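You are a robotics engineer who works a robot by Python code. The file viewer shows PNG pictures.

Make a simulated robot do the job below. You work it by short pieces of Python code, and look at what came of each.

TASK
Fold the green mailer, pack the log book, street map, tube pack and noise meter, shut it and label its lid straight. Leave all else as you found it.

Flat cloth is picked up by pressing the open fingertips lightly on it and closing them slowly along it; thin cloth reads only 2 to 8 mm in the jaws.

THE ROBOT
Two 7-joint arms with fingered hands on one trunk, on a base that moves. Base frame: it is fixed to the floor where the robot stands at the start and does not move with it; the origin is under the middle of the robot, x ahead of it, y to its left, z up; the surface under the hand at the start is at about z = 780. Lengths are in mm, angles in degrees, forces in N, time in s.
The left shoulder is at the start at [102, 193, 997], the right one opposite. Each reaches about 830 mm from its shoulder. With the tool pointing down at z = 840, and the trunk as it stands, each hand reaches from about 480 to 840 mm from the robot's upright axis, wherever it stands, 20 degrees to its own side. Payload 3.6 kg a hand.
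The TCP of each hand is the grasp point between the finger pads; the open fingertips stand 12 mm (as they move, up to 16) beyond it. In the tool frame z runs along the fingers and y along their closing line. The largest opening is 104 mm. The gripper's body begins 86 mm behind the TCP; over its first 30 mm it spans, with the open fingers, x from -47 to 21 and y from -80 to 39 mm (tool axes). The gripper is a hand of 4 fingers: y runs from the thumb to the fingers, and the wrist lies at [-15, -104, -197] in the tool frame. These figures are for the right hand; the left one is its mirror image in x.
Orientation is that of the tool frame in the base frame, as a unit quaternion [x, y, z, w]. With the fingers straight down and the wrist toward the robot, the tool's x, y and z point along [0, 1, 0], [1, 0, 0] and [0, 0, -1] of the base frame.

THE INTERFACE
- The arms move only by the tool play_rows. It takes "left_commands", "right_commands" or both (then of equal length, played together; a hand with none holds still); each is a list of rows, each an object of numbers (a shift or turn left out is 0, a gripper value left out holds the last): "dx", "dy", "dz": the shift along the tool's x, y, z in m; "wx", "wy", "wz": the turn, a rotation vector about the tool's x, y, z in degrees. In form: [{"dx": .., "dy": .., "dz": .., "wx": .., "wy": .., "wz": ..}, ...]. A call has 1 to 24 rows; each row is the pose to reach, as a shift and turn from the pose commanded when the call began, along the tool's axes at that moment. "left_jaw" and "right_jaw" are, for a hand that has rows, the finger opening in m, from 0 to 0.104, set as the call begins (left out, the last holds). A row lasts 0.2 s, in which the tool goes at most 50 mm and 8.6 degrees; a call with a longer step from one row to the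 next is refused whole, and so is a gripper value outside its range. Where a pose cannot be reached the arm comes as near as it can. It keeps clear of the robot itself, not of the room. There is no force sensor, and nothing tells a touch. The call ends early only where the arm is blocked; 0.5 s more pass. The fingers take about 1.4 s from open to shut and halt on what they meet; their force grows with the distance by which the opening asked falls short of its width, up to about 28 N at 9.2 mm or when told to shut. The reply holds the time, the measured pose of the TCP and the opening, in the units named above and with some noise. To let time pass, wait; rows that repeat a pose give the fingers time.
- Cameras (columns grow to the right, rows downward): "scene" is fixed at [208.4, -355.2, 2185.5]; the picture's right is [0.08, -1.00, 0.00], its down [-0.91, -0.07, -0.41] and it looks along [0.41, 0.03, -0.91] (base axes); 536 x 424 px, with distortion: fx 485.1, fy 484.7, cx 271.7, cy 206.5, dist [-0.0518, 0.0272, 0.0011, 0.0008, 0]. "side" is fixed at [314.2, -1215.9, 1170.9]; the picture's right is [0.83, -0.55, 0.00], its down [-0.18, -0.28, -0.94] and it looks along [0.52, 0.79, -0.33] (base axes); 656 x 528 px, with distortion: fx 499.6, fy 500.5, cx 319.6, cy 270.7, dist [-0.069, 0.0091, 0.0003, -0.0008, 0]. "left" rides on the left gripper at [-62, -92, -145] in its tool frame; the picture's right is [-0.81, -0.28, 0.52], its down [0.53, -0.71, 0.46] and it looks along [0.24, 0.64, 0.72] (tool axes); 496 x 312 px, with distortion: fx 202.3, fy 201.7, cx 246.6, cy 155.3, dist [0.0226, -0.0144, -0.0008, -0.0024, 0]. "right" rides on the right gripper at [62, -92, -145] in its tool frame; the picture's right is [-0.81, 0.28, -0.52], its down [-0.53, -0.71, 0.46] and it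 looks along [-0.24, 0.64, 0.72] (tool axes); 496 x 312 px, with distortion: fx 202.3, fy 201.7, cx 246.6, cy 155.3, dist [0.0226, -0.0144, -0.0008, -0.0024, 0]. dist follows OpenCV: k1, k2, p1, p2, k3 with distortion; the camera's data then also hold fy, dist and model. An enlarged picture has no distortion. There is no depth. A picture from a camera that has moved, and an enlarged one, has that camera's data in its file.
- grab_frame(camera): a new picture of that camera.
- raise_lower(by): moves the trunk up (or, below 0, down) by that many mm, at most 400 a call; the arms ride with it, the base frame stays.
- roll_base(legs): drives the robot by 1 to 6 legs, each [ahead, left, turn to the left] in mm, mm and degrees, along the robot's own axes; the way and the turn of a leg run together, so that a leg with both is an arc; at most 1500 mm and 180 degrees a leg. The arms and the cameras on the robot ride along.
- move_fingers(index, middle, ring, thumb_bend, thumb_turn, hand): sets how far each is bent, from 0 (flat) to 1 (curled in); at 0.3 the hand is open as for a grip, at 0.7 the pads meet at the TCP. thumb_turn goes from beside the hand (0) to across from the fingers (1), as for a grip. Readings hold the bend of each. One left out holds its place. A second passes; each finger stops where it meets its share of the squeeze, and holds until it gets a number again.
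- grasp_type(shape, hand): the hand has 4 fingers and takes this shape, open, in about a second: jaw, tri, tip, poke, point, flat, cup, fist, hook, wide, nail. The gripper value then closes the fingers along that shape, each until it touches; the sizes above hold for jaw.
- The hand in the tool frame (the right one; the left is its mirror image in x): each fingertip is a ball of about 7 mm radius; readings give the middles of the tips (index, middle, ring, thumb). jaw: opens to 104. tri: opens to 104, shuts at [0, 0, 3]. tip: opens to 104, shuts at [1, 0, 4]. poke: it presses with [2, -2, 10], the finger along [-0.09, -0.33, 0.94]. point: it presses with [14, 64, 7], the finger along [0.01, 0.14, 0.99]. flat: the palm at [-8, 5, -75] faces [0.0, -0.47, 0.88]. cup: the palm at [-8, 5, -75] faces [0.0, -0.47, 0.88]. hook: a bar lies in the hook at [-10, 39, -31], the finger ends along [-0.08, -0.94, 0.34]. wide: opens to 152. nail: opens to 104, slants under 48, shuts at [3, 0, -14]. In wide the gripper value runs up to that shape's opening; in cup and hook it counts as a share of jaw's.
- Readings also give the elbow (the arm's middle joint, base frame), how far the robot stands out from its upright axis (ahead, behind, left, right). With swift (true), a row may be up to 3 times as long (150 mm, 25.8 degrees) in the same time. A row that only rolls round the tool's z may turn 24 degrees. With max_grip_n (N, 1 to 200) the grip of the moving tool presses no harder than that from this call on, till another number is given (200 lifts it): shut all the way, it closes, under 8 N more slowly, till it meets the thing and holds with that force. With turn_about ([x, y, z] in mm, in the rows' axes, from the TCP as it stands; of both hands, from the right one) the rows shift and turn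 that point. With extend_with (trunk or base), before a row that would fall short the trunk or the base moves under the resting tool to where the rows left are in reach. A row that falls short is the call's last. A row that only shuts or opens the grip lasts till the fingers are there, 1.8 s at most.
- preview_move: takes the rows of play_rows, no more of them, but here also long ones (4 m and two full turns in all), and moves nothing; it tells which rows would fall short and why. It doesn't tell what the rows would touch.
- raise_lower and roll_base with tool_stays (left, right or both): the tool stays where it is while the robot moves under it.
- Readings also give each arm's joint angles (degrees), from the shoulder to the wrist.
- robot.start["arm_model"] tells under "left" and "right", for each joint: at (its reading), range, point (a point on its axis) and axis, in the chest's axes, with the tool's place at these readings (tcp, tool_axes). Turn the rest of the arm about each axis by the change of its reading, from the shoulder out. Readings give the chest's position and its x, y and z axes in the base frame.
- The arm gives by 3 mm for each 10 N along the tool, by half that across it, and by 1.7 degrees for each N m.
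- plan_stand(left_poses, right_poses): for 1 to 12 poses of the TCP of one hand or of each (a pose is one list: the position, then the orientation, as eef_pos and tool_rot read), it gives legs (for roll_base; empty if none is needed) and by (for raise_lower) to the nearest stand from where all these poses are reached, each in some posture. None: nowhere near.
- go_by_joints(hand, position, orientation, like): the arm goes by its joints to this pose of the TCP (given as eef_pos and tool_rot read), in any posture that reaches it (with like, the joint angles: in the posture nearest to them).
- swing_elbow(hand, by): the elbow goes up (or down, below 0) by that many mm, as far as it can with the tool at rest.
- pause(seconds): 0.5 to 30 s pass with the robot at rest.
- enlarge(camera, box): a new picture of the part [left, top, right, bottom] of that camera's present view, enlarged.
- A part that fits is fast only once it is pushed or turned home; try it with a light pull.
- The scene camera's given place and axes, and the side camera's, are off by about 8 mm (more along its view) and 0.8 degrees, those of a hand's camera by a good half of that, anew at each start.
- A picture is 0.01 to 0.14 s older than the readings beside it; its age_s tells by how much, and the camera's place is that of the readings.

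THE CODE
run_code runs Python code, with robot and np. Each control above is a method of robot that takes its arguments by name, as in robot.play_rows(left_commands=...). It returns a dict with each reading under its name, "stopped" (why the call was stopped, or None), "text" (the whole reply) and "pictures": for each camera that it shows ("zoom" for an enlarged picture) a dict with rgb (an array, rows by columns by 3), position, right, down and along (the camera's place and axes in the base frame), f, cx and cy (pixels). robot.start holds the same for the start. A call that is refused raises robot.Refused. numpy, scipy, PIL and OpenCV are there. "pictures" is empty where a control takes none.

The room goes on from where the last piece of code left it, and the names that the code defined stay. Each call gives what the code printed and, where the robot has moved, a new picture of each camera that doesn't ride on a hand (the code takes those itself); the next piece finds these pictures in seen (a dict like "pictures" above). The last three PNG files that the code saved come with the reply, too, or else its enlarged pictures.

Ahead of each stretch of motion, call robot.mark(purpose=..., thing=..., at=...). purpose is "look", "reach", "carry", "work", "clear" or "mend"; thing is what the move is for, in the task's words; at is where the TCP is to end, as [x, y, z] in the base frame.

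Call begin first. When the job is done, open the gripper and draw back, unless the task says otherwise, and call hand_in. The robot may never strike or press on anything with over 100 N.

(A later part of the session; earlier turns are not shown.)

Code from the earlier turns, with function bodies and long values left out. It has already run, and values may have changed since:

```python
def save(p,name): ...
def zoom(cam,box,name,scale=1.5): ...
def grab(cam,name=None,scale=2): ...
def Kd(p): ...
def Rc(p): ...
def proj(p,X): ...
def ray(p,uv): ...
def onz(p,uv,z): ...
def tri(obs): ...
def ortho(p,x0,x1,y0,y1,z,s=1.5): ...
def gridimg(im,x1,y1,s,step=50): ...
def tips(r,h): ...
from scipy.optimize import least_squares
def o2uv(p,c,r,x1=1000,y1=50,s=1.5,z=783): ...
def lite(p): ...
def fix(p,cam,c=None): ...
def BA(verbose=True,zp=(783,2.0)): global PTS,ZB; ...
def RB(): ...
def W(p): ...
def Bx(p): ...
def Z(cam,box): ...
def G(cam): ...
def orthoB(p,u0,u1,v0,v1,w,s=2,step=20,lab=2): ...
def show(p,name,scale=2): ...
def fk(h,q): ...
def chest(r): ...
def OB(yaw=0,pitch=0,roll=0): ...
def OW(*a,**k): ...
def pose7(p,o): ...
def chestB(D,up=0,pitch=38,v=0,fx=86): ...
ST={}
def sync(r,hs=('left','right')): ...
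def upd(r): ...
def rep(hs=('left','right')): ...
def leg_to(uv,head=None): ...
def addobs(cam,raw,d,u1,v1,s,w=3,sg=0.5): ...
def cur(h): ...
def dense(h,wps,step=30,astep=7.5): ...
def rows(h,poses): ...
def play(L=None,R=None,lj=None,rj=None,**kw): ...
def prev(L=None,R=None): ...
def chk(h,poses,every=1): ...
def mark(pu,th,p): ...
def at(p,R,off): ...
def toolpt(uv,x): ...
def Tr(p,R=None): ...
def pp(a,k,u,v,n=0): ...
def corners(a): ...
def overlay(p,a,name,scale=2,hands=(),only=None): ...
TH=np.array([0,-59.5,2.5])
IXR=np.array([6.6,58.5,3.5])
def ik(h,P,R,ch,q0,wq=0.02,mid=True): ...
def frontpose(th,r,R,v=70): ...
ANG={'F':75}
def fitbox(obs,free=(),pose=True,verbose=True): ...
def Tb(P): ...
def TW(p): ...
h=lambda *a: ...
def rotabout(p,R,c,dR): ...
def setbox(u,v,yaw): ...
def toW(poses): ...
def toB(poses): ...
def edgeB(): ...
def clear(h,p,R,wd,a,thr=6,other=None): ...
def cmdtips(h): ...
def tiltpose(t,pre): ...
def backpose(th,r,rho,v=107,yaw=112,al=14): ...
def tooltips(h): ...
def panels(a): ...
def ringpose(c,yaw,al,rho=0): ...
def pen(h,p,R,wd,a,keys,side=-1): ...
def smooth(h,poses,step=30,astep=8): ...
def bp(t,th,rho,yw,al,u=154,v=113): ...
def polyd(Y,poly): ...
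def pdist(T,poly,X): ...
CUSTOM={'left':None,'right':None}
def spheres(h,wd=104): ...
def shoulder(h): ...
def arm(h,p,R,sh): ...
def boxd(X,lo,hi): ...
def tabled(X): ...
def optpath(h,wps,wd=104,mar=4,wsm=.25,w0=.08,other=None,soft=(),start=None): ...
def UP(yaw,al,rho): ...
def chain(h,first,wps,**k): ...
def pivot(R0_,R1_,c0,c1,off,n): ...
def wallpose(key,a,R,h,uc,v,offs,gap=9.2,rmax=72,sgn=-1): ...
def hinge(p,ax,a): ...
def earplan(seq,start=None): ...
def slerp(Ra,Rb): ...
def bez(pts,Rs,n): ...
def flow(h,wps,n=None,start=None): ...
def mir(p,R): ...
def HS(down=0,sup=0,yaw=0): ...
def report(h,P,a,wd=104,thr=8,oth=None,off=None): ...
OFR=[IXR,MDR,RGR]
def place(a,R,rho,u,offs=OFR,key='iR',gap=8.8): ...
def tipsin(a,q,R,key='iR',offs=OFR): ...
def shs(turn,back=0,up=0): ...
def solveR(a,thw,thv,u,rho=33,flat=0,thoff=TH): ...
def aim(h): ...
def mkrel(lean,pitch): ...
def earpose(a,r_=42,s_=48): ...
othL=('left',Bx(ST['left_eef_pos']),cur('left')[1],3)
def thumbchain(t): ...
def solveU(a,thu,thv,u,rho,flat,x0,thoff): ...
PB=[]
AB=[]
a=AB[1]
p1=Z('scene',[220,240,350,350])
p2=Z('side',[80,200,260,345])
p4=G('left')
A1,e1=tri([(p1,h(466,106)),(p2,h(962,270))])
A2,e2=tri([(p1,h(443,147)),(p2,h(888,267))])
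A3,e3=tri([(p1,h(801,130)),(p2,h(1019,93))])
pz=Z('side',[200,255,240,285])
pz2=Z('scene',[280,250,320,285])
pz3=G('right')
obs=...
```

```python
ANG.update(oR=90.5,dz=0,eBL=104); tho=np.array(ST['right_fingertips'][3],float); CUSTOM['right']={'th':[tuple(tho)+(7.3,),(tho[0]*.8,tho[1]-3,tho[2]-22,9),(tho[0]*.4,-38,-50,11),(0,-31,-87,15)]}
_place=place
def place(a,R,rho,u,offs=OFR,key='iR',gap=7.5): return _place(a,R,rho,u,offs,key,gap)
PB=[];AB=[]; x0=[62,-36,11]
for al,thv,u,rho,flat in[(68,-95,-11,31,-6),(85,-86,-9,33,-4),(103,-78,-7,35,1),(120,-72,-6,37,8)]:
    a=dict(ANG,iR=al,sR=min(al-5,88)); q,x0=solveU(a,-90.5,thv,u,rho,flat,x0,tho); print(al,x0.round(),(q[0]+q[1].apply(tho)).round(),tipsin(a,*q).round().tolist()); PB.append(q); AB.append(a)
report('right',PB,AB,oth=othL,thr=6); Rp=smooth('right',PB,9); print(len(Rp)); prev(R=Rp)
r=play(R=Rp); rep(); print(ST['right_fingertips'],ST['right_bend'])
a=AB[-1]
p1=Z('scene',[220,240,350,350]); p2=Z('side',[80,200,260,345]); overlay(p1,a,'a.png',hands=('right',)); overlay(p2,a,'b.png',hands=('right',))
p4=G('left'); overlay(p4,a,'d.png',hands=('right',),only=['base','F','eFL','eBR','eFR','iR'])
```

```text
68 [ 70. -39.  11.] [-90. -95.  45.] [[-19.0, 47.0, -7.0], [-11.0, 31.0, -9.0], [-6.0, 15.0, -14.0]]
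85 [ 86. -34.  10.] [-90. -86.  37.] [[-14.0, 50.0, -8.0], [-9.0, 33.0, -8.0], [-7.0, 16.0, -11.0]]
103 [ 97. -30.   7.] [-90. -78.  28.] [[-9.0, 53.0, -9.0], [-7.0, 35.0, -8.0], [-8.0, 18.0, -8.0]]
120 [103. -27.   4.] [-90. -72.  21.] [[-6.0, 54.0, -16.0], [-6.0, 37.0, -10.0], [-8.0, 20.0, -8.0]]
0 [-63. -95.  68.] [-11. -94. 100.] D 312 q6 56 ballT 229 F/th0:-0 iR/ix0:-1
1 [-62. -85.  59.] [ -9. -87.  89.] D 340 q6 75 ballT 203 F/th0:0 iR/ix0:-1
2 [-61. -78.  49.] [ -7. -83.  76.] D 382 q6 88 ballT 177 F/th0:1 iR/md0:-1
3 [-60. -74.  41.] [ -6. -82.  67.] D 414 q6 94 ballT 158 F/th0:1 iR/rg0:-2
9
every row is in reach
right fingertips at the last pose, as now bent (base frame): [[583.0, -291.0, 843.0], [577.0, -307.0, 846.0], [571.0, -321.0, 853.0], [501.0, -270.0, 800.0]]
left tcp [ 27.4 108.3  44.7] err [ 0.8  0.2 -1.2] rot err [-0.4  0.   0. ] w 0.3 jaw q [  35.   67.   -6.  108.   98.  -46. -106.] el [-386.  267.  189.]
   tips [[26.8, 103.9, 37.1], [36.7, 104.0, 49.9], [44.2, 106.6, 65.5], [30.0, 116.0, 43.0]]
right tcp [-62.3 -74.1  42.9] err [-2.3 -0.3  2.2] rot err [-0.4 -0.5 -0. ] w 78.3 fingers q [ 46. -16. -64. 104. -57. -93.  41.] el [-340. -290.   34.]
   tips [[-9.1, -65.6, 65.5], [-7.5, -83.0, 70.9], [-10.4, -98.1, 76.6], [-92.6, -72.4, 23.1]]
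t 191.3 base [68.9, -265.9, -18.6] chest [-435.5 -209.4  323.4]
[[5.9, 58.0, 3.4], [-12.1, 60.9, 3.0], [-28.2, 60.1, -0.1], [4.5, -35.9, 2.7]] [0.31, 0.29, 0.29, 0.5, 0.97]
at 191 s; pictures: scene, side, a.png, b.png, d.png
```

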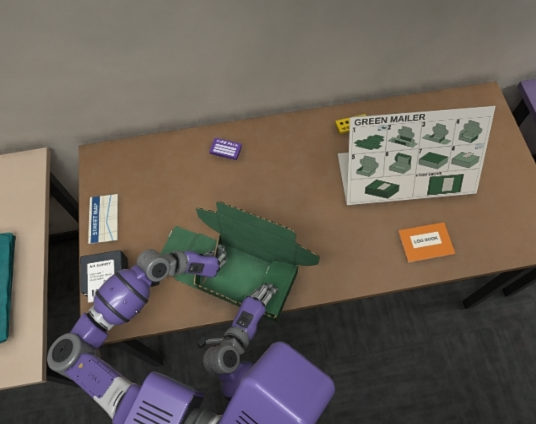

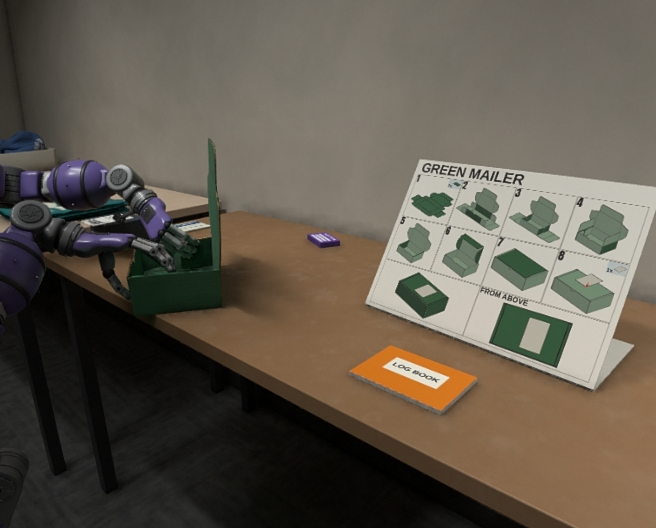

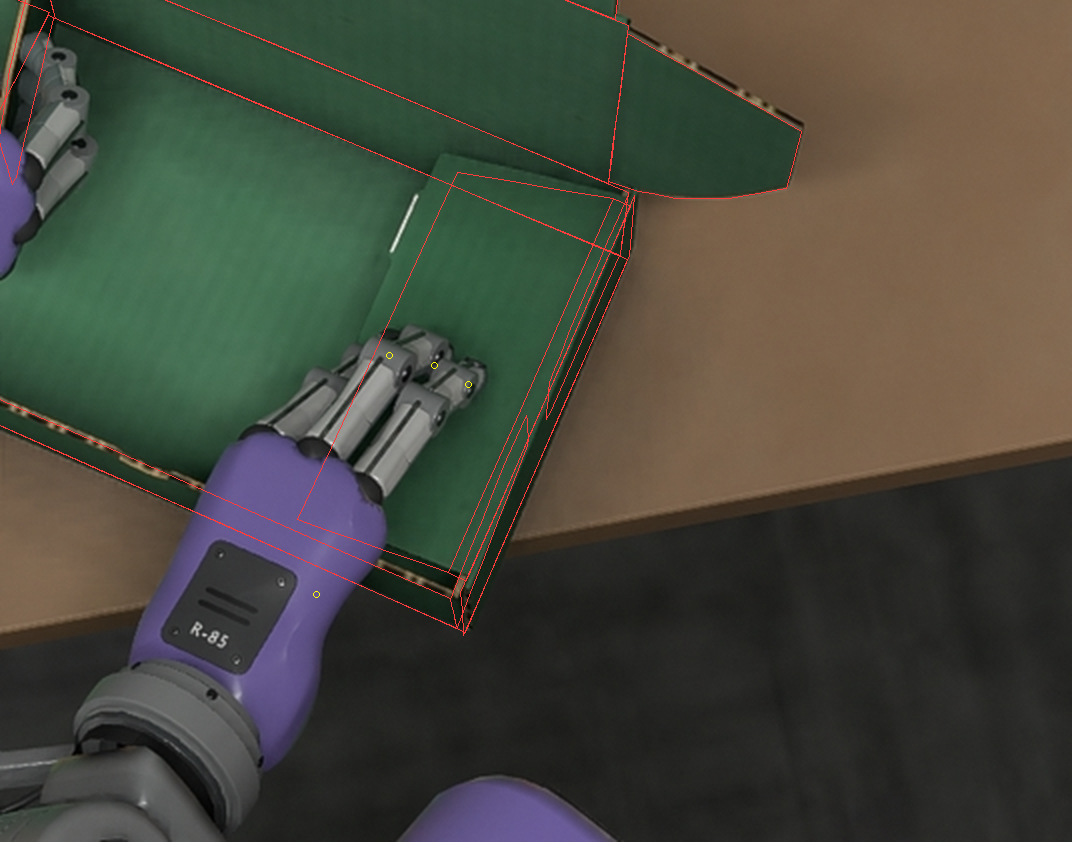

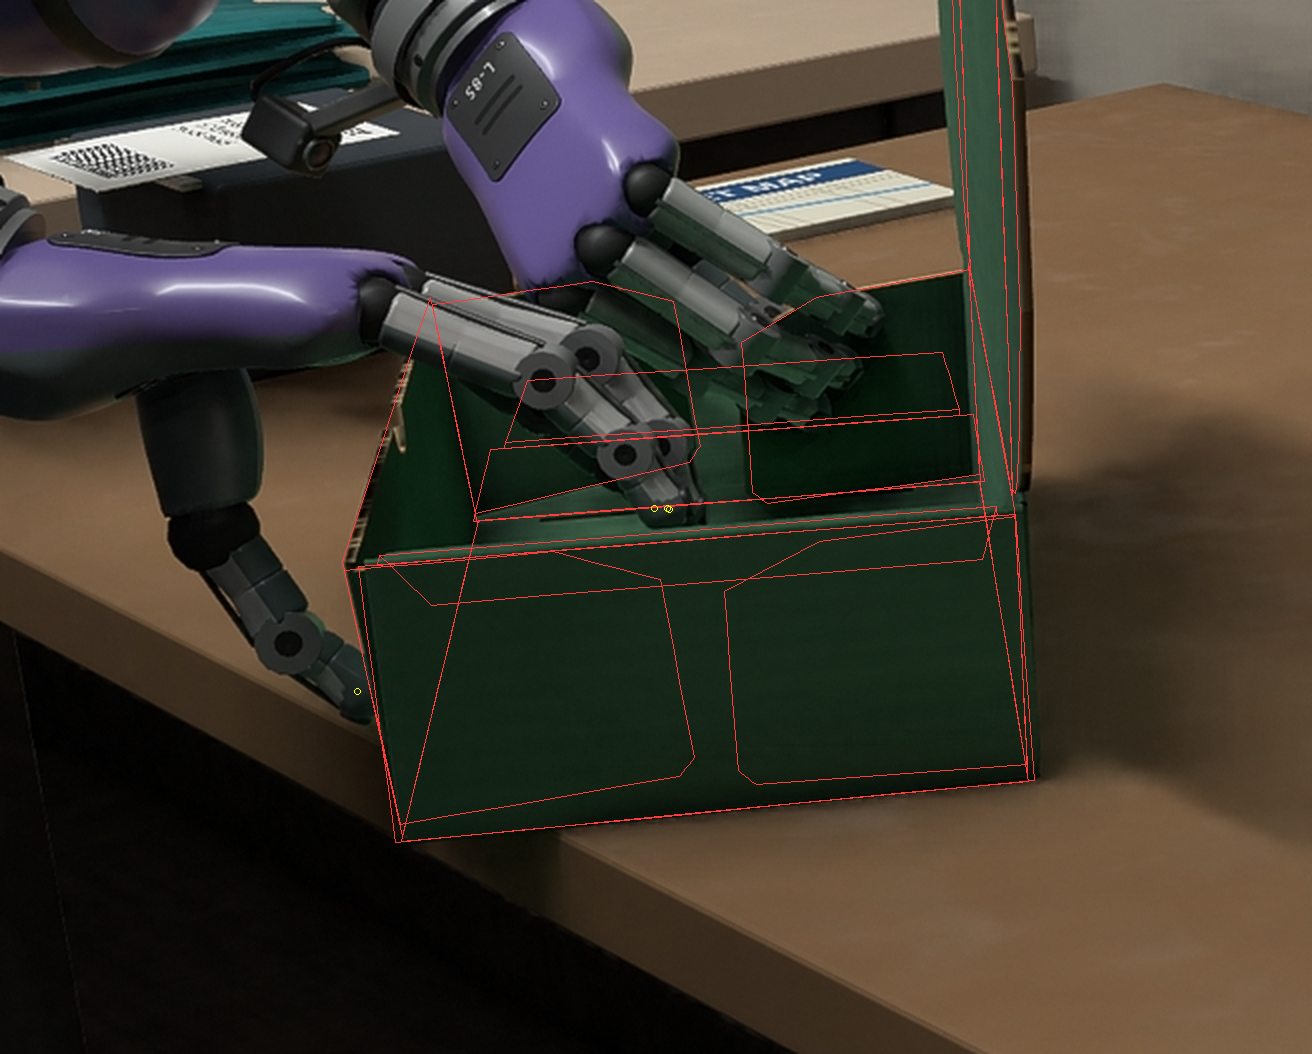

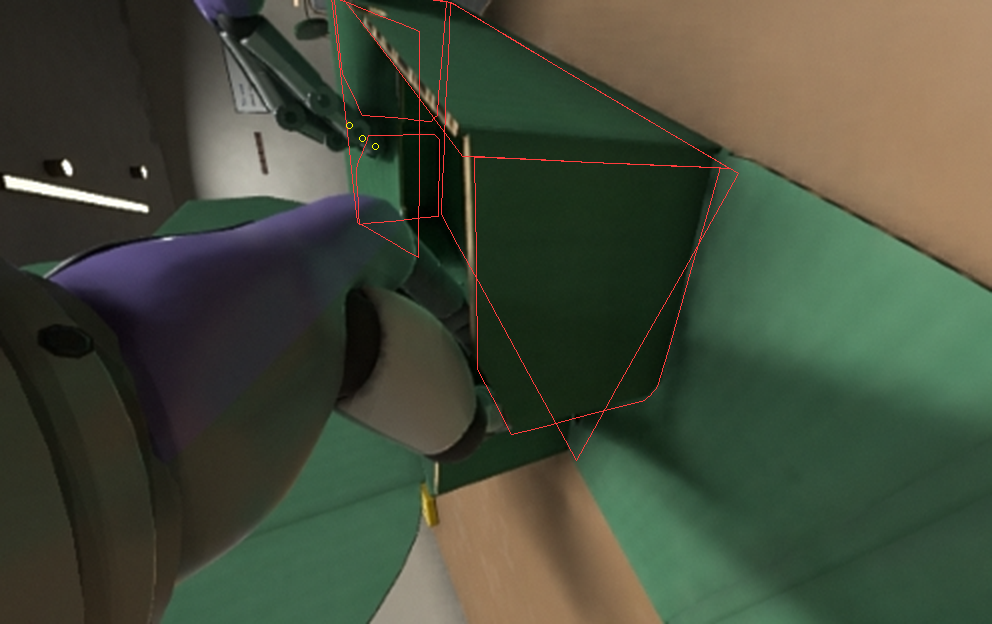

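```python
ANG.update(iR=112,sR=88)
obs=[(p1,h(441,154),'iR',73.3,-280.6,-1.5),(p1,h(803,126),'dR',279,-180,0),(p1,h(629,24),'lid',309,-115,0),(p1,h(140,466),'F',-153,0,0),(p1,h(636,190),'oR',80.5,-201.5,-1.5),(p1,h(463,594),'oR',-80.5,-201.5,0),(p1,h(456,593),'F',-155,-123.3,0),
(p2,h(1022,515),'oR',80.5,-201.5,-1.5),(p2,h(1034,778),'oR',80.5,-126.5,-1),(p2,h(403,840),'oR',-80.5,-126.5,-1),(p2,h(363,566),'oR',-80.5,-201.5,-1.5),(p2,h(346,563),'F',-155,-123.3,-1),(p2,h(968,270),'B',154.5,123.3,0),(p4,h(402,213),'iR',42,-283,0)][:-1]
fitbox(obs,['F','B','oR','iR']); rep(['right'])
print(tipsin(ANG,Bx(ST['right_eef_pos']),cur('right')[1]).round(1), tipsin(ANG,*cur('right')).round(1))
overlay(p1,ANG,'a.png',hands=('right',))
```

```text
box in table frame [ 9.1 32.8  0. ] yaw -33.54 {'F': 86.2, 'tilt': 0.0, 'B': 88.8, 'lid': -0.8, 'oL': 0.0, 'eBL': 104.0, 'rx': 0.0, 'ry': 0.0, 'dz': 0.0, 'eBR': 90.0, 'oR': 91.2, 'eFR': 92.0, 'eFL': 71.5, 'iR': 109.6, 'sR': 88.0} res mm [ 0.1 -0.1 -0.4  0.1 -0.1 -0.6  0.8 -1.5  0.2  1.  -0.1 -1.7 -0.4  1.1 -0.5 -0.3  1.4  0.8 -0.9  1.4 -0.1  0.6 -0.4 -0.  -0.9 -2.1]
right tcp [-63.1 -73.2  42.9] err [-2.3 -0.2  2.2] rot err [-0.4 -0.5 -0. ] w 78.3 fingers q [ 46. -16. -64. 104. -57. -93.  41.] el [-342. -286.   34.]
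   tips [[-9.8, -65.2, 65.5], [-8.4, -82.5, 70.9], [-11.3, -97.7, 76.6], [-93.4, -71.2, 23.1]]
t 191.3 base [68.9, -265.9, -18.6] chest [-437.5 -205.   323.4]
[[ -9.1  54.1  -8.1]
 [ -9.2  36.6  -5.4]
 [-11.3  19.7  -5.8]] [[-6.8 55.1 -6.2]
 [-6.8 37.6 -3.5]
 [-9.  20.7 -3.9]]
at 191 s; pictures: a.png
```

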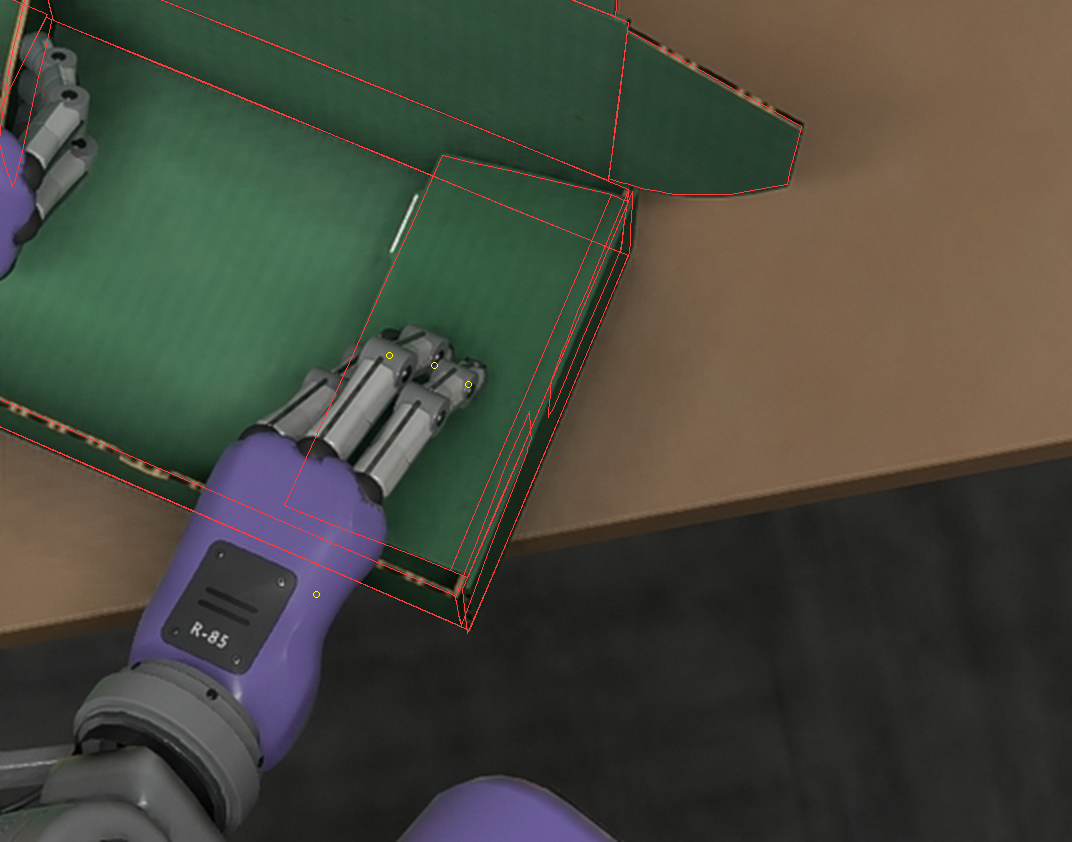

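```python
CUSTOM['right']=None; ANG.update(oR=90.8)
p0,R0_=cur('right')
def ypr(R):
    s=least_squares(lambda x:(OB(*x)*R.inv()).as_rotvec(),[0,20,0]); return s.x
print(ypr(R0_).round(1))
def pivpose(a,yaw,pitch,flat,rho,u,gap,x0=0,key='iR',offs=OFR):
    T=panels(a)[key][0]; M=T[:3,:3]; sg=-1 if key[-1]=='R' else 1
    s=least_squares(lambda x:[(M.T@OB(yaw,pitch,x[0]).apply(offs[2]-offs[0]))[2]-flat],[x0]); R=OB(yaw,pitch,s.x[0])
    top=max(0,max((M.T@R.apply(o-offs[0]))[2] for o in offs))
    c=(T@np.array([u,sg*(208.3+rho),-gap-top,1]))[:3]; return (at(c,R,offs[0]),R),s.x[0]
y0=ypr(R0_)[0]; PC=[];AC=[]; x0=ypr(R0_)[2]
for t in np.linspace(0,1,8)[1:]:
    a=dict(ANG,iR=111+7*t); q,x0=pivpose(a,y0+(90-y0)*t**1.15,27*(1-t)**1.6,-1-2*t,55,-8-5*t,5.0,x0); PC.append(q); AC.append(a); print(round(x0,1),(q[0]+q[1].apply(TH)).round(),tipsin(a,*q).round().tolist())
report('right',PC,AC,oth=othL,thr=14,off=IXR); Rp=smooth('right',PC,30); print(len(Rp)); prev(R=Rp)
```

```text
[  3.1  27.  -13. ]
-20.8 [-116.  -95.   22.] [[-9.0, 55.0, -6.0], [-7.0, 37.0, -5.0], [-7.0, 21.0, -7.0]]
-20.6 [-112. -117.   31.] [[-9.0, 55.0, -6.0], [-4.0, 38.0, -5.0], [0.0, 22.0, -7.0]]
-19.2 [-101. -139.   39.] [[-10.0, 55.0, -6.0], [-1.0, 40.0, -5.0], [7.0, 25.0, -7.0]]
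-16.4 [ -84. -159.   46.] [[-11.0, 55.0, -5.0], [2.0, 43.0, -5.0], [13.0, 30.0, -8.0]]
-12.1 [ -61. -174.   52.] [[-12.0, 55.0, -5.0], [4.0, 47.0, -5.0], [18.0, 37.0, -8.0]]
-6.3 [ -35. -184.   55.] [[-12.0, 55.0, -5.0], [5.0, 51.0, -5.0], [21.0, 45.0, -8.0]]
0.5 [  -6. -186.   56.] [[-13.0, 55.0, -5.0], [5.0, 56.0, -5.0], [21.0, 54.0, -8.0]]
0 [-63. -83.  45.] [ -9. -66.  61.] D 402 q6 96 ballT 162 sR/rg0:13 iR/md0:-4
1 [-60. -94.  49.] [ -9. -66.  60.] D 371 q6 95 ballT 174 sR/rg0:14 iR/md0:-4
2 [ -55. -105.   53.] [-10. -66.  59.] D 350 q6 93 ballT 182 F/th1:9 eFR/th1:9 oR/th1:12 iR/md0:-4
3 [ -46. -114.   56.] [-11. -67.  58.] D 347 q6 88 ballT 187 F/th1:13 eFR/th1:14 oR/th1:12 sR/th1:13 iR/md0:-4
4 [ -34. -122.   58.] [-12. -67.  57.] D 366 q6 83 ballT 186 iR/md0:-4
5 [ -21. -126.   59.] [-12. -68.  56.] D 408 q6 81 ballT 177 iR/md0:-4
6 [  -6. -127.   58.] [-13. -68.  55.] D 466 q6 85 ballT 164 iR/ix0:-4
14
every row is in reach
right fingertips at the last pose, as now bent (base frame): [[576.0, -293.0, 835.0], [594.0, -295.0, 834.0], [609.0, -301.0, 837.0], [548.0, -382.0, 835.0]]
at 191 s; pictures: scene, side
```

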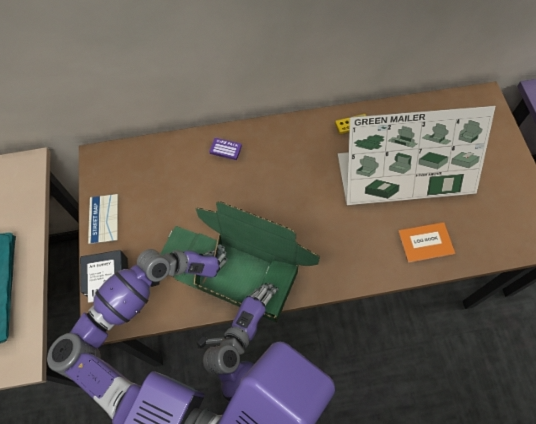

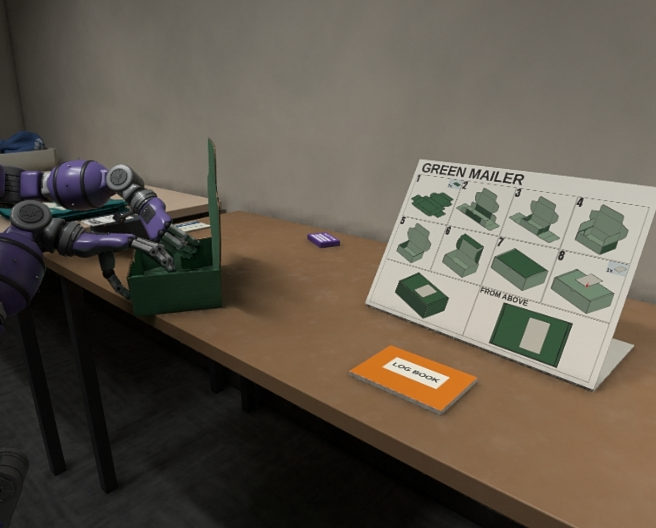

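```python
PC=[];AC=[]; x0=ypr(R0_)[2]
for t in np.linspace(0,1,8)[1:]:
    a=dict(ANG,iR=110+8*t); q,x0=pivpose(a,y0+(90-y0)*t**1.15,27*(1-t)**1.6,-5 if .2<t<.95 else -3,55,-8-3*t,5.0,x0); PC.append(q); AC.append(a)
report('right',PC,AC,oth=othL,thr=12,off=IXR); Rp=smooth('right',PC,30)
mark('work','green mailer right inner wall',PC[-1][0])
r=play(R=Rp,rj=104); rep(); print(ST['right_fingertips'],ST['right_bend'])
a=AC[-1]
p1=Z('scene',[220,240,350,350]); p2=Z('side',[80,200,260,345]); overlay(p1,a,'a.png',hands=('right',)); overlay(p2,a,'b.png',hands=('right',))
p3=G('right'); overlay(p3,a,'d.png',hands=('right',),only=['base','F','oR','sR','iR'])
```

```text
0 [-63. -82.  45.] [ -8. -66.  61.] D 409 q6 97 ballT 159 iR/md0:-4
1 [-60. -93.  50.] [ -9. -66.  60.] D 384 q6 96 ballT 169 iR/ix0:-4
2 [ -54. -104.   53.] [ -9. -66.  59.] D 357 q6 93 ballT 179 F/th1:10 eFR/th1:10 iR/ix0:-4
3 [ -45. -114.   56.] [-10. -67.  58.] D 346 q6 89 ballT 185 F/th1:11 eFR/th1:12 oR/th1:10 sR/th1:12 iR/ix0:-4
4 [ -33. -122.   58.] [-10. -67.  57.] D 360 q6 84 ballT 186 iR/ix0:-4
5 [ -19. -126.   59.] [-11. -68.  56.] D 398 q6 81 ballT 179 iR/ix0:-4
6 [  -4. -127.   58.] [-11. -68.  55.] D 468 q6 85 ballT 164 iR/ix0:-4
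left tcp [ 28.2 108.2  44.9] err [ 0.6 -0.1 -1. ] rot err [-0.6 -0.  -0. ] w 0.3 jaw q [  35.   67.   -6.  108.   99.  -46. -106.] el [-384.  271.  189.]
   tips [[27.5, 103.7, 37.3], [37.5, 103.8, 50.1], [45.0, 105.5, 65.7], [30.0, 116.0, 44.4]]
right tcp [  -5.  -125.8   58.7] err [-0.6  0.7  0.5] rot err [ 0.3 -0.3 -0.2] w 96.2 jaw q [ 84.   9. -44.  90.  67. -88. -32.] el [-165. -427.  136.]
   tips [[-10.7, -67.8, 55.6], [6.5, -66.2, 54.6], [23.4, -65.8, 59.0], [-5.3, -185.6, 55.7]]
t 194.8 base [68.9, -265.9, -18.6] chest [-437.4 -205.   323. ]
[[5.9, 58.0, 3.4], [-11.3, 59.6, 4.4], [-28.2, 60.1, -0.1], [0.2, -59.8, 2.7]] [0.32, 0.3, 0.3, 0.34, 0.97]
at 195 s; pictures: scene, side, a.png, b.png, d.png
```

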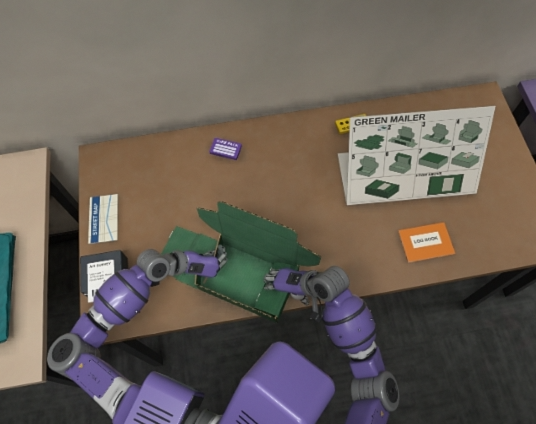

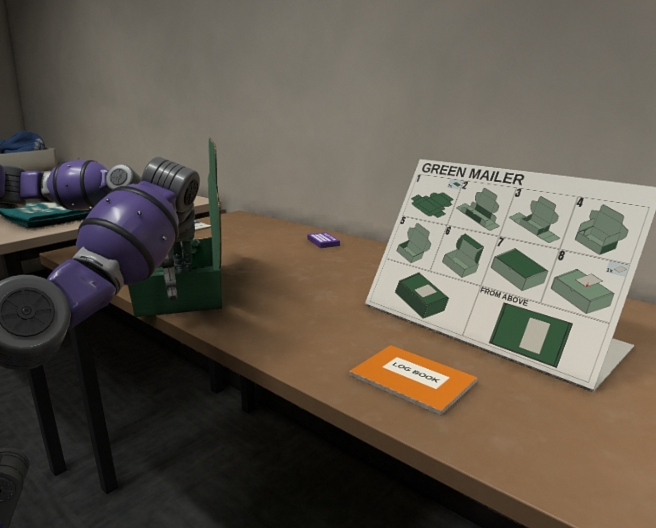

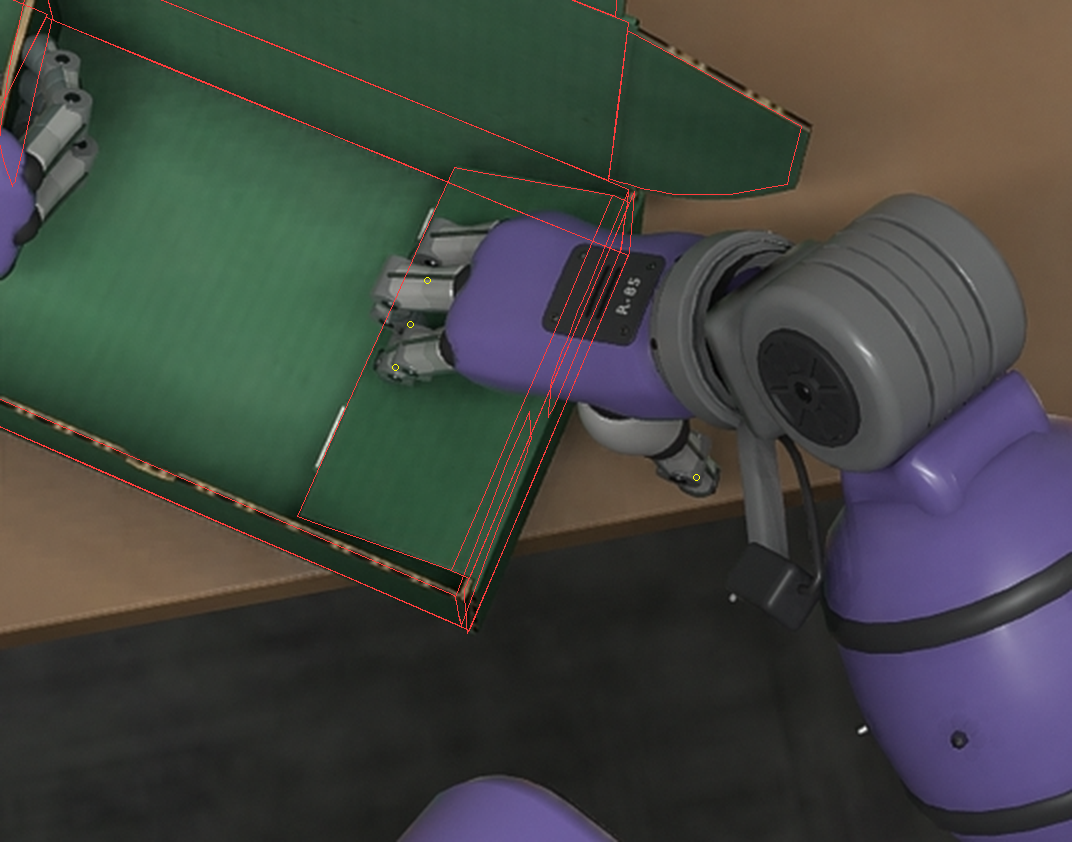

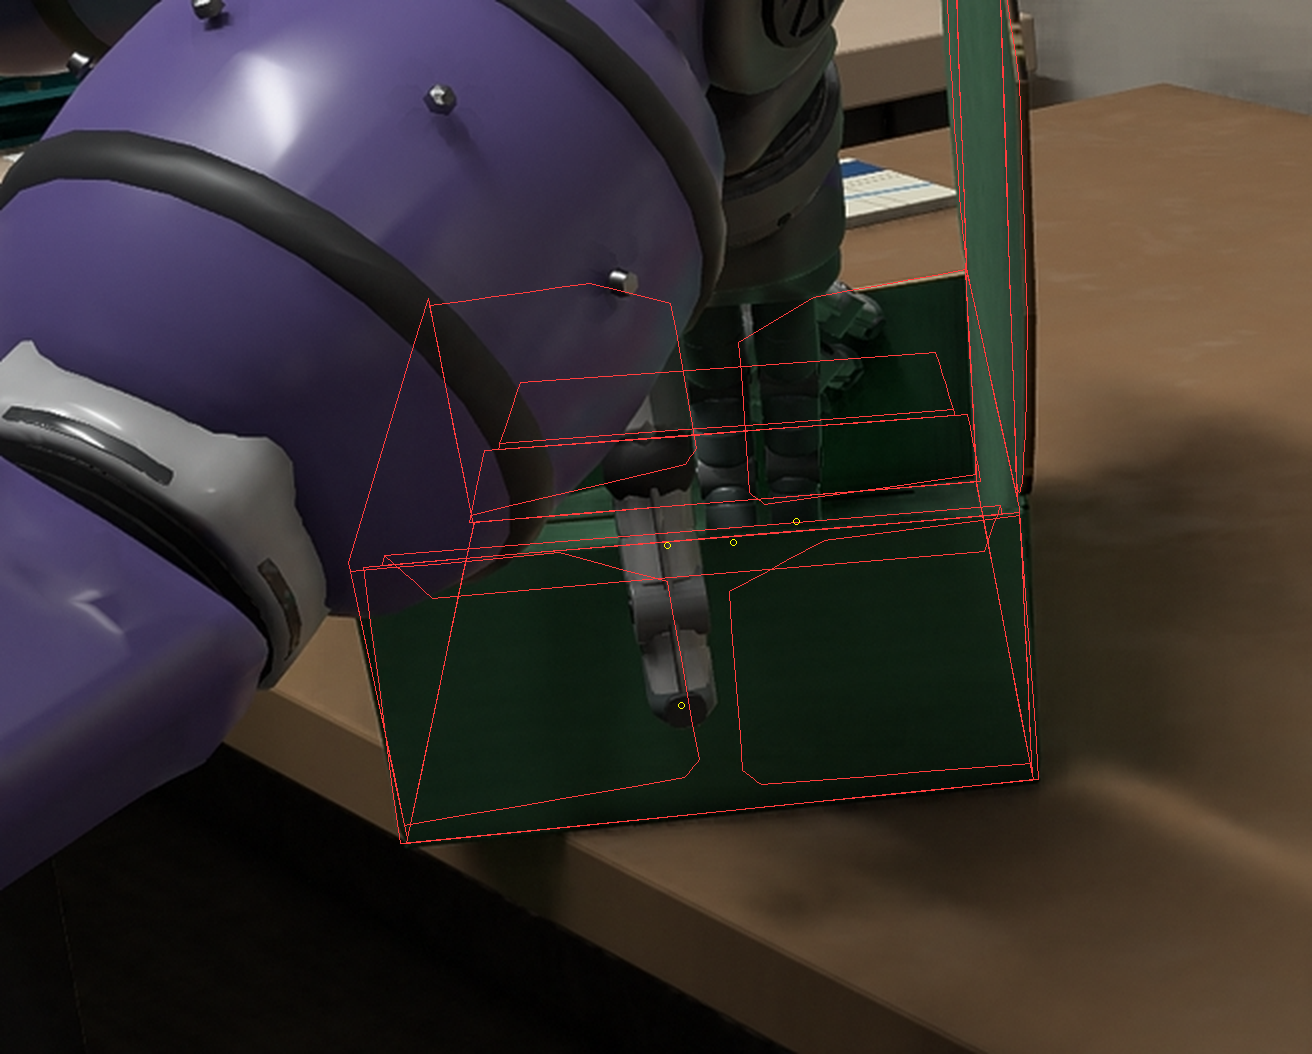

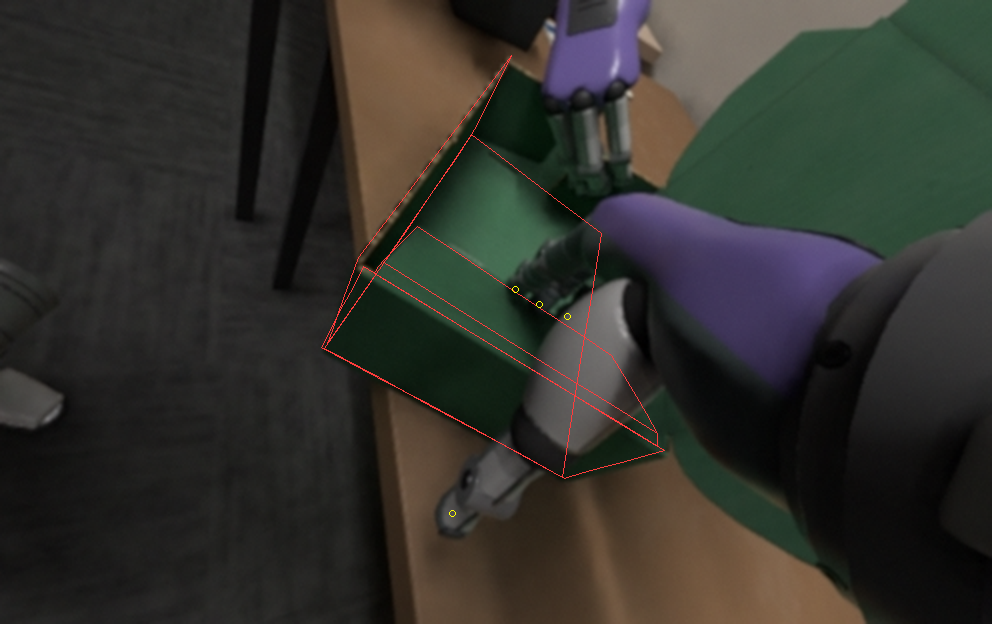

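```python
ANG.update(iR=115,sR=88,oR=90.5)
obs=[(p1,h(811,128),'dR',279,-180,0),(p1,h(638,22),'lid',309,-115,0),(p1,h(150,469),'F',-153,0,0),(p1,h(644,194),'oR',80.5,-201.5,-1.5),(p1,h(476,630),'oR',-80.5,-126.5,-1.5),(p1,h(463,596),'F',-155,-123.3,0),(p1,h(343,407),'iR',-28,-283,-1.5),(p1,h(317,467),'iR',-56,-283,-1.5),
(p2,h(1024,516),'oR',80.5,-201.5,-1.5),(p2,h(1034,779),'oR',80.5,-126.5,-1),(p2,h(403,843),'oR',-80.5,-126.5,-1),(p2,h(968,272),'B',154.5,123.3,0),(p3,h(323,347),'oR',-80.5,-126.5,-1.5),(p3,h(565,478),'oR',80.5,-126.5,-1.5),(p3,h(362,268),'oR',-80.5,-201.5,-1.5)]
fitbox(obs,['F','B','oR','iR']); rep(['right'])
print(tipsin(ANG,Bx(ST['right_eef_pos']),cur('right')[1]).round(1))
mark('work','green mailer right inner wall',cur('right')[0])
r=upd(robot.move_fingers(thumb_bend=0.63,hand='right')); print(ST['right_fingertips'],ST['right_bend']); rep(['right'])
p3=G('right'); overlay(p3,ANG,'d.png',hands=('right',),only=['base','F','oR','sR','iR'])
```

```text
box in table frame [ 8.9 31.4  0. ] yaw -33.58 {'F': 85.8, 'tilt': 0.0, 'B': 88.7, 'lid': -0.8, 'oL': 0.0, 'eBL': 104.0, 'rx': 0.0, 'ry': 0.0, 'dz': 0.0, 'eBR': 90.0, 'oR': 90.9, 'eFR': 92.0, 'eFL': 71.5, 'iR': 118.7, 'sR': 88.0} res mm [-1.6 -0.9 -1.5 -0.4 -1.8 -2.2 -1.  -0.3 -0.5  2.1 -1.9  0.5  0.7 -1.3 -1.1  1.8 -0.3 -0.1  2.1  0.9 -0.4  1.1  0.1 -2.5 -1.8  2.6 -0.5  3.3 -0.1  1.6]
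right tcp [  -5.5 -124.6   58.7] err [-0.6  0.7  0.5] rot err [ 0.3 -0.3 -0.2] w 96.2 jaw q [ 84.   9. -44.  90.  67. -88. -32.] el [-166. -426.  136.]
   tips [[-11.3, -66.6, 55.6], [5.9, -65.0, 54.6], [22.9, -64.6, 59.0], [-5.8, -184.4, 55.7]]
t 194.8 base [68.9, -265.9, -18.6] chest [-437.8 -204.1  323. ]
[[-12.2  56.2  -7.1]
 [  5.5  57.1  -7.2]
 [ 22.3  55.7 -10.1]]
[[6.0, 59.3, 2.9], [-11.3, 59.6, 4.4], [-28.2, 60.1, -0.1], [6.2, -18.4, 3.2]] [0.3, 0.3, 0.3, 0.51, 0.98]
right tcp [  -6.  -124.8   58.3] err [-1.1  0.6  0.1] rot err [ 0.  -0.1  0.1] w 62.0 fingers q [ 84.   9. -45.  90.  67. -88. -32.] el [-166. -426.  136.]
   tips [[-12.1, -65.5, 55.5], [5.2, -65.1, 53.8], [22.2, -64.6, 58.2], [-12.2, -143.2, 55.1]]
t 196.2 base [68.9, -265.9, -18.6] chest [-437.9 -204.   323. ]
at 196 s; pictures: scene, side, d.png
```

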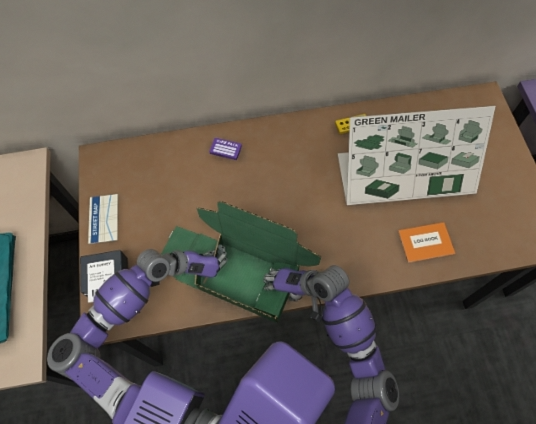

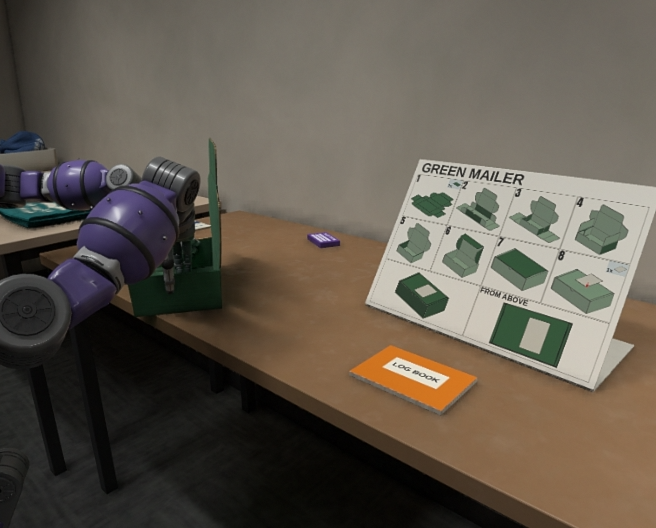

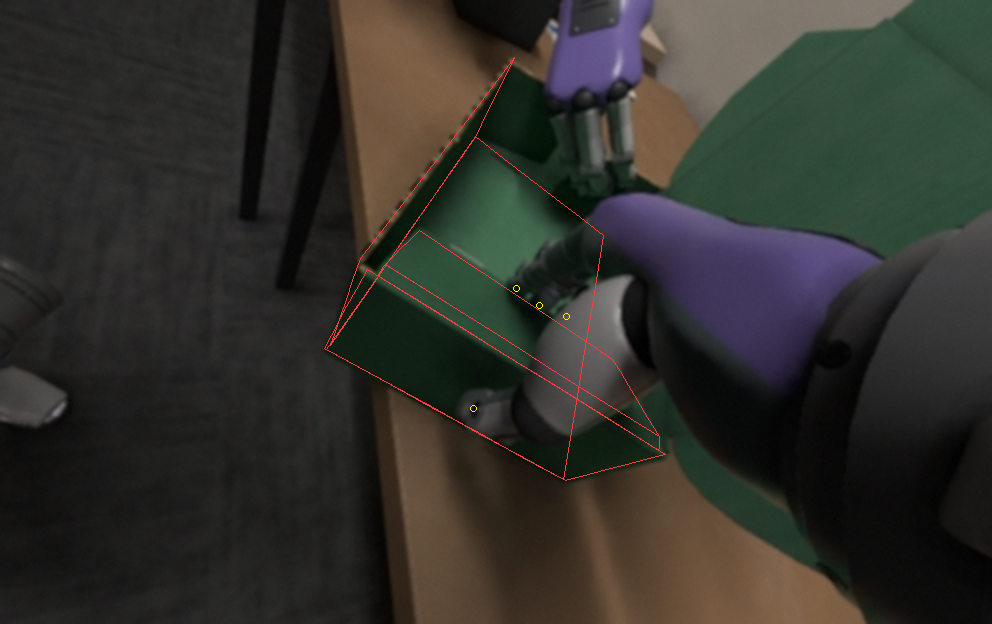

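```python
Rq=OB(90,0,0); T=panels(dict(ANG,oR=90.5,iR=134))['iR'][0]
P=[]
for al,rho in[(124,58),(130,60),(135,61)]:
    q,_=pivpose(dict(ANG,oR=90.5,iR=al),90,0,-2.6,rho,-8,6.5); P.append(q); print(q[0].round(1),_)
r=play(R=P); rep(['right']); print(ST['right_fingertips'])
p3=G('right'); overlay(p3,dict(ANG,iR=135),'d.png',hands=('right',),only=['base','F','oR','sR','iR'])
p1=Z('scene',[220,240,350,350]); overlay(p1,dict(ANG,iR=135),'a.png',hands=('right',))
```

```text
[  -1.3 -126.1   52.8] 1.2187936737282332
[  -1.3 -127.7   46.2] 1.0565514629097281
[  -1.3 -130.2   41.3] 0.8457954242171913
right tcp [  -1.1 -129.8   41.1] err [ 0.2  0.4 -0.2] rot err [0.2 0.  0.2] w 62.3 fingers q [ 83.   9. -45.  88.  67. -87. -35.] el [-170. -426.  130.]
   tips [[-7.4, -70.5, 38.5], [8.8, -69.7, 37.8], [26.9, -69.6, 41.0], [-7.3, -148.2, 37.9]]
t 197.3 base [68.9, -265.9, -18.6] chest [-438. -204.  323.]
[[6.0, 59.3, 2.9], [-10.2, 60.0, 3.4], [-28.2, 60.1, -0.1], [6.2, -18.4, 3.2]]
at 197 s; pictures: scene, side, d.png, a.png
```

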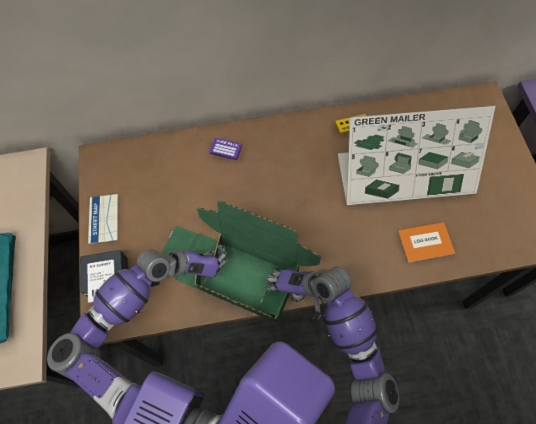

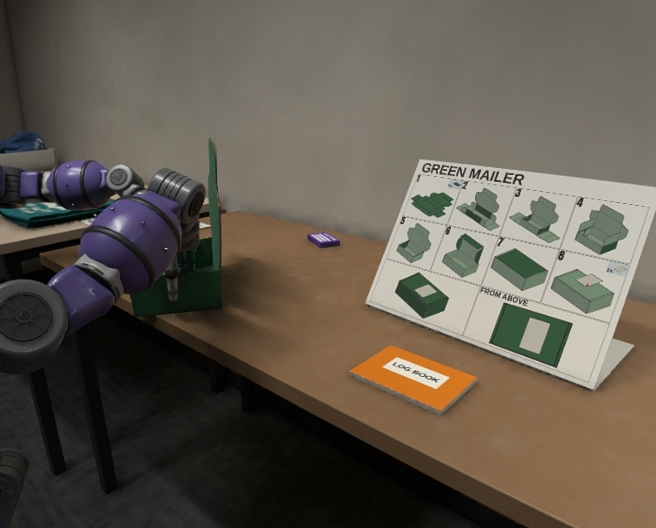

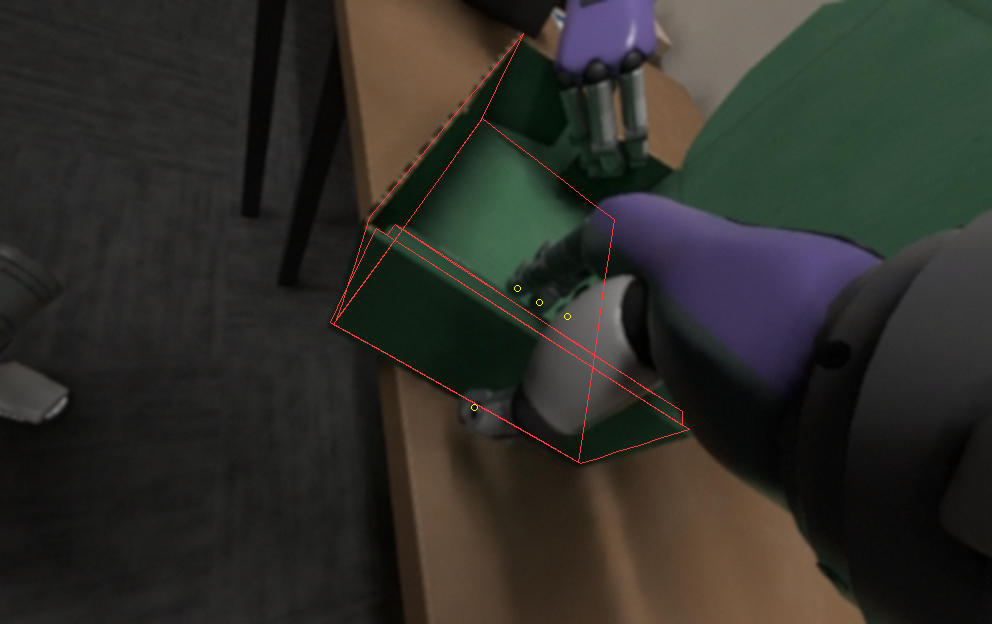

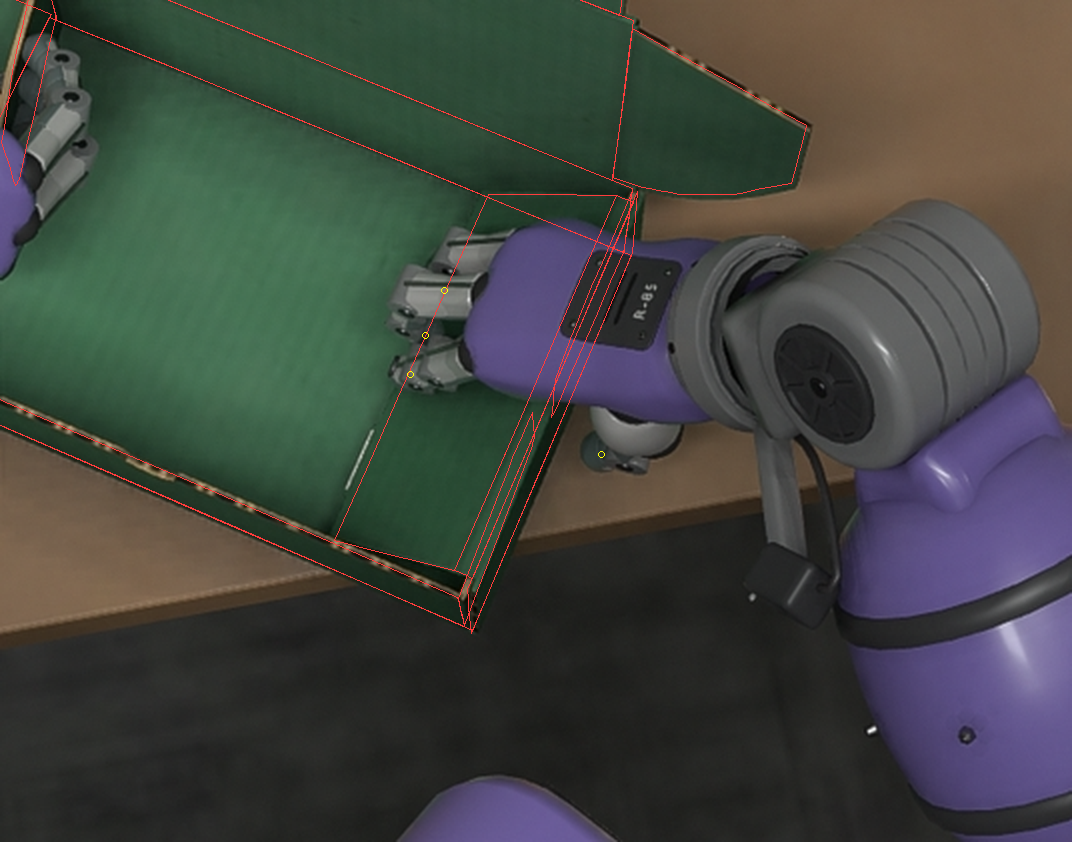

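```python
r=upd(robot.move_fingers(index=0.67,middle=0.67,ring=0.67,thumb_bend=0.71,hand='right')); print(r['text']); rep(['right'])
a=dict(ANG,iR=180,sR=90)
p3=G('right'); overlay(p3,a,'d.png',hands=('right',),only=['base','F','oR','sR','iR'])
p1=Z('scene',[220,240,350,350]); overlay(p1,a,'a.png',hands=('right',))
p2=Z('side',[80,200,260,345]); overlay(p2,a,'b.png',hands=('right',))
```

```text
t: 198.5
left_eef_pos: [671.8, -137.0, 825.6]
left_tool_rot: [0.891, -0.188, 0.412, 0.04]
left_grip_width: 0.3
left_shape: jaw
left_bend: [0.7, 0.71, 0.72, 0.69, 1.0]
left_fingertips: [[-6.2, 4.2, 3.9], [10.4, 3.4, 3.5], [27.5, -0.3, -0.4], [0.8, -8.3, 2.2]]
left_joint angles: [34.9, 67.2, -5.9, 107.4, 98.6, -46.2, -106.0]
left_elbow: [330.9, 151.6, 971.4]
right_eef_pos: [567.7, -356.2, 819.6]
right_tool_rot: [0.159, 0.987, 0.0, -0.009]
right_grip_width: 41.0
right_shape: fingers
right_bend: [0.33, 0.4, 0.52, 0.74, 0.99]
right_fingertips: [[6.6, 53.2, 5.2], [-10.2, 46.6, 4.9], [-29.3, 30.1, 1.5], [5.8, -3.1, 0.8]]
right_joint angles: [83.1, 9.5, -44.9, 87.7, 66.8, -87.3, -35.0]
right_elbow: [314.3, -581.7, 908.8]
trunk travel left (down, up): [-323.0, 213.0]
robot x, y, heading: [68.9, -265.9, -18.6]
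stands out: [572.0, 280.0, 551.0, 295.0]
chest position: [131.3, -286.1, 1103.0]
chest axes: [[0.7938, -0.269, -0.5455], [0.321, 0.9471, 0.0], [0.5166, -0.1751, 0.8381]]
right tcp [  -1.7 -131.1   39.6] err [-0.4 -1.  -1.7] rot err [-0.2  0.2  0.3] w 41.0 fingers q [ 83.  10. -45.  88.  67. -87. -35.] el [-170. -426.  129.]
   tips [[-8.7, -78.0, 34.4], [8.2, -84.5, 34.4], [27.4, -100.9, 37.5], [-7.5, -134.3, 38.9]]
t 198.5 base [68.9, -265.9, -18.6] chest [-437.6 -204.   323. ]
at 198 s; pictures: scene, side, d.png, a.png, b.png
```

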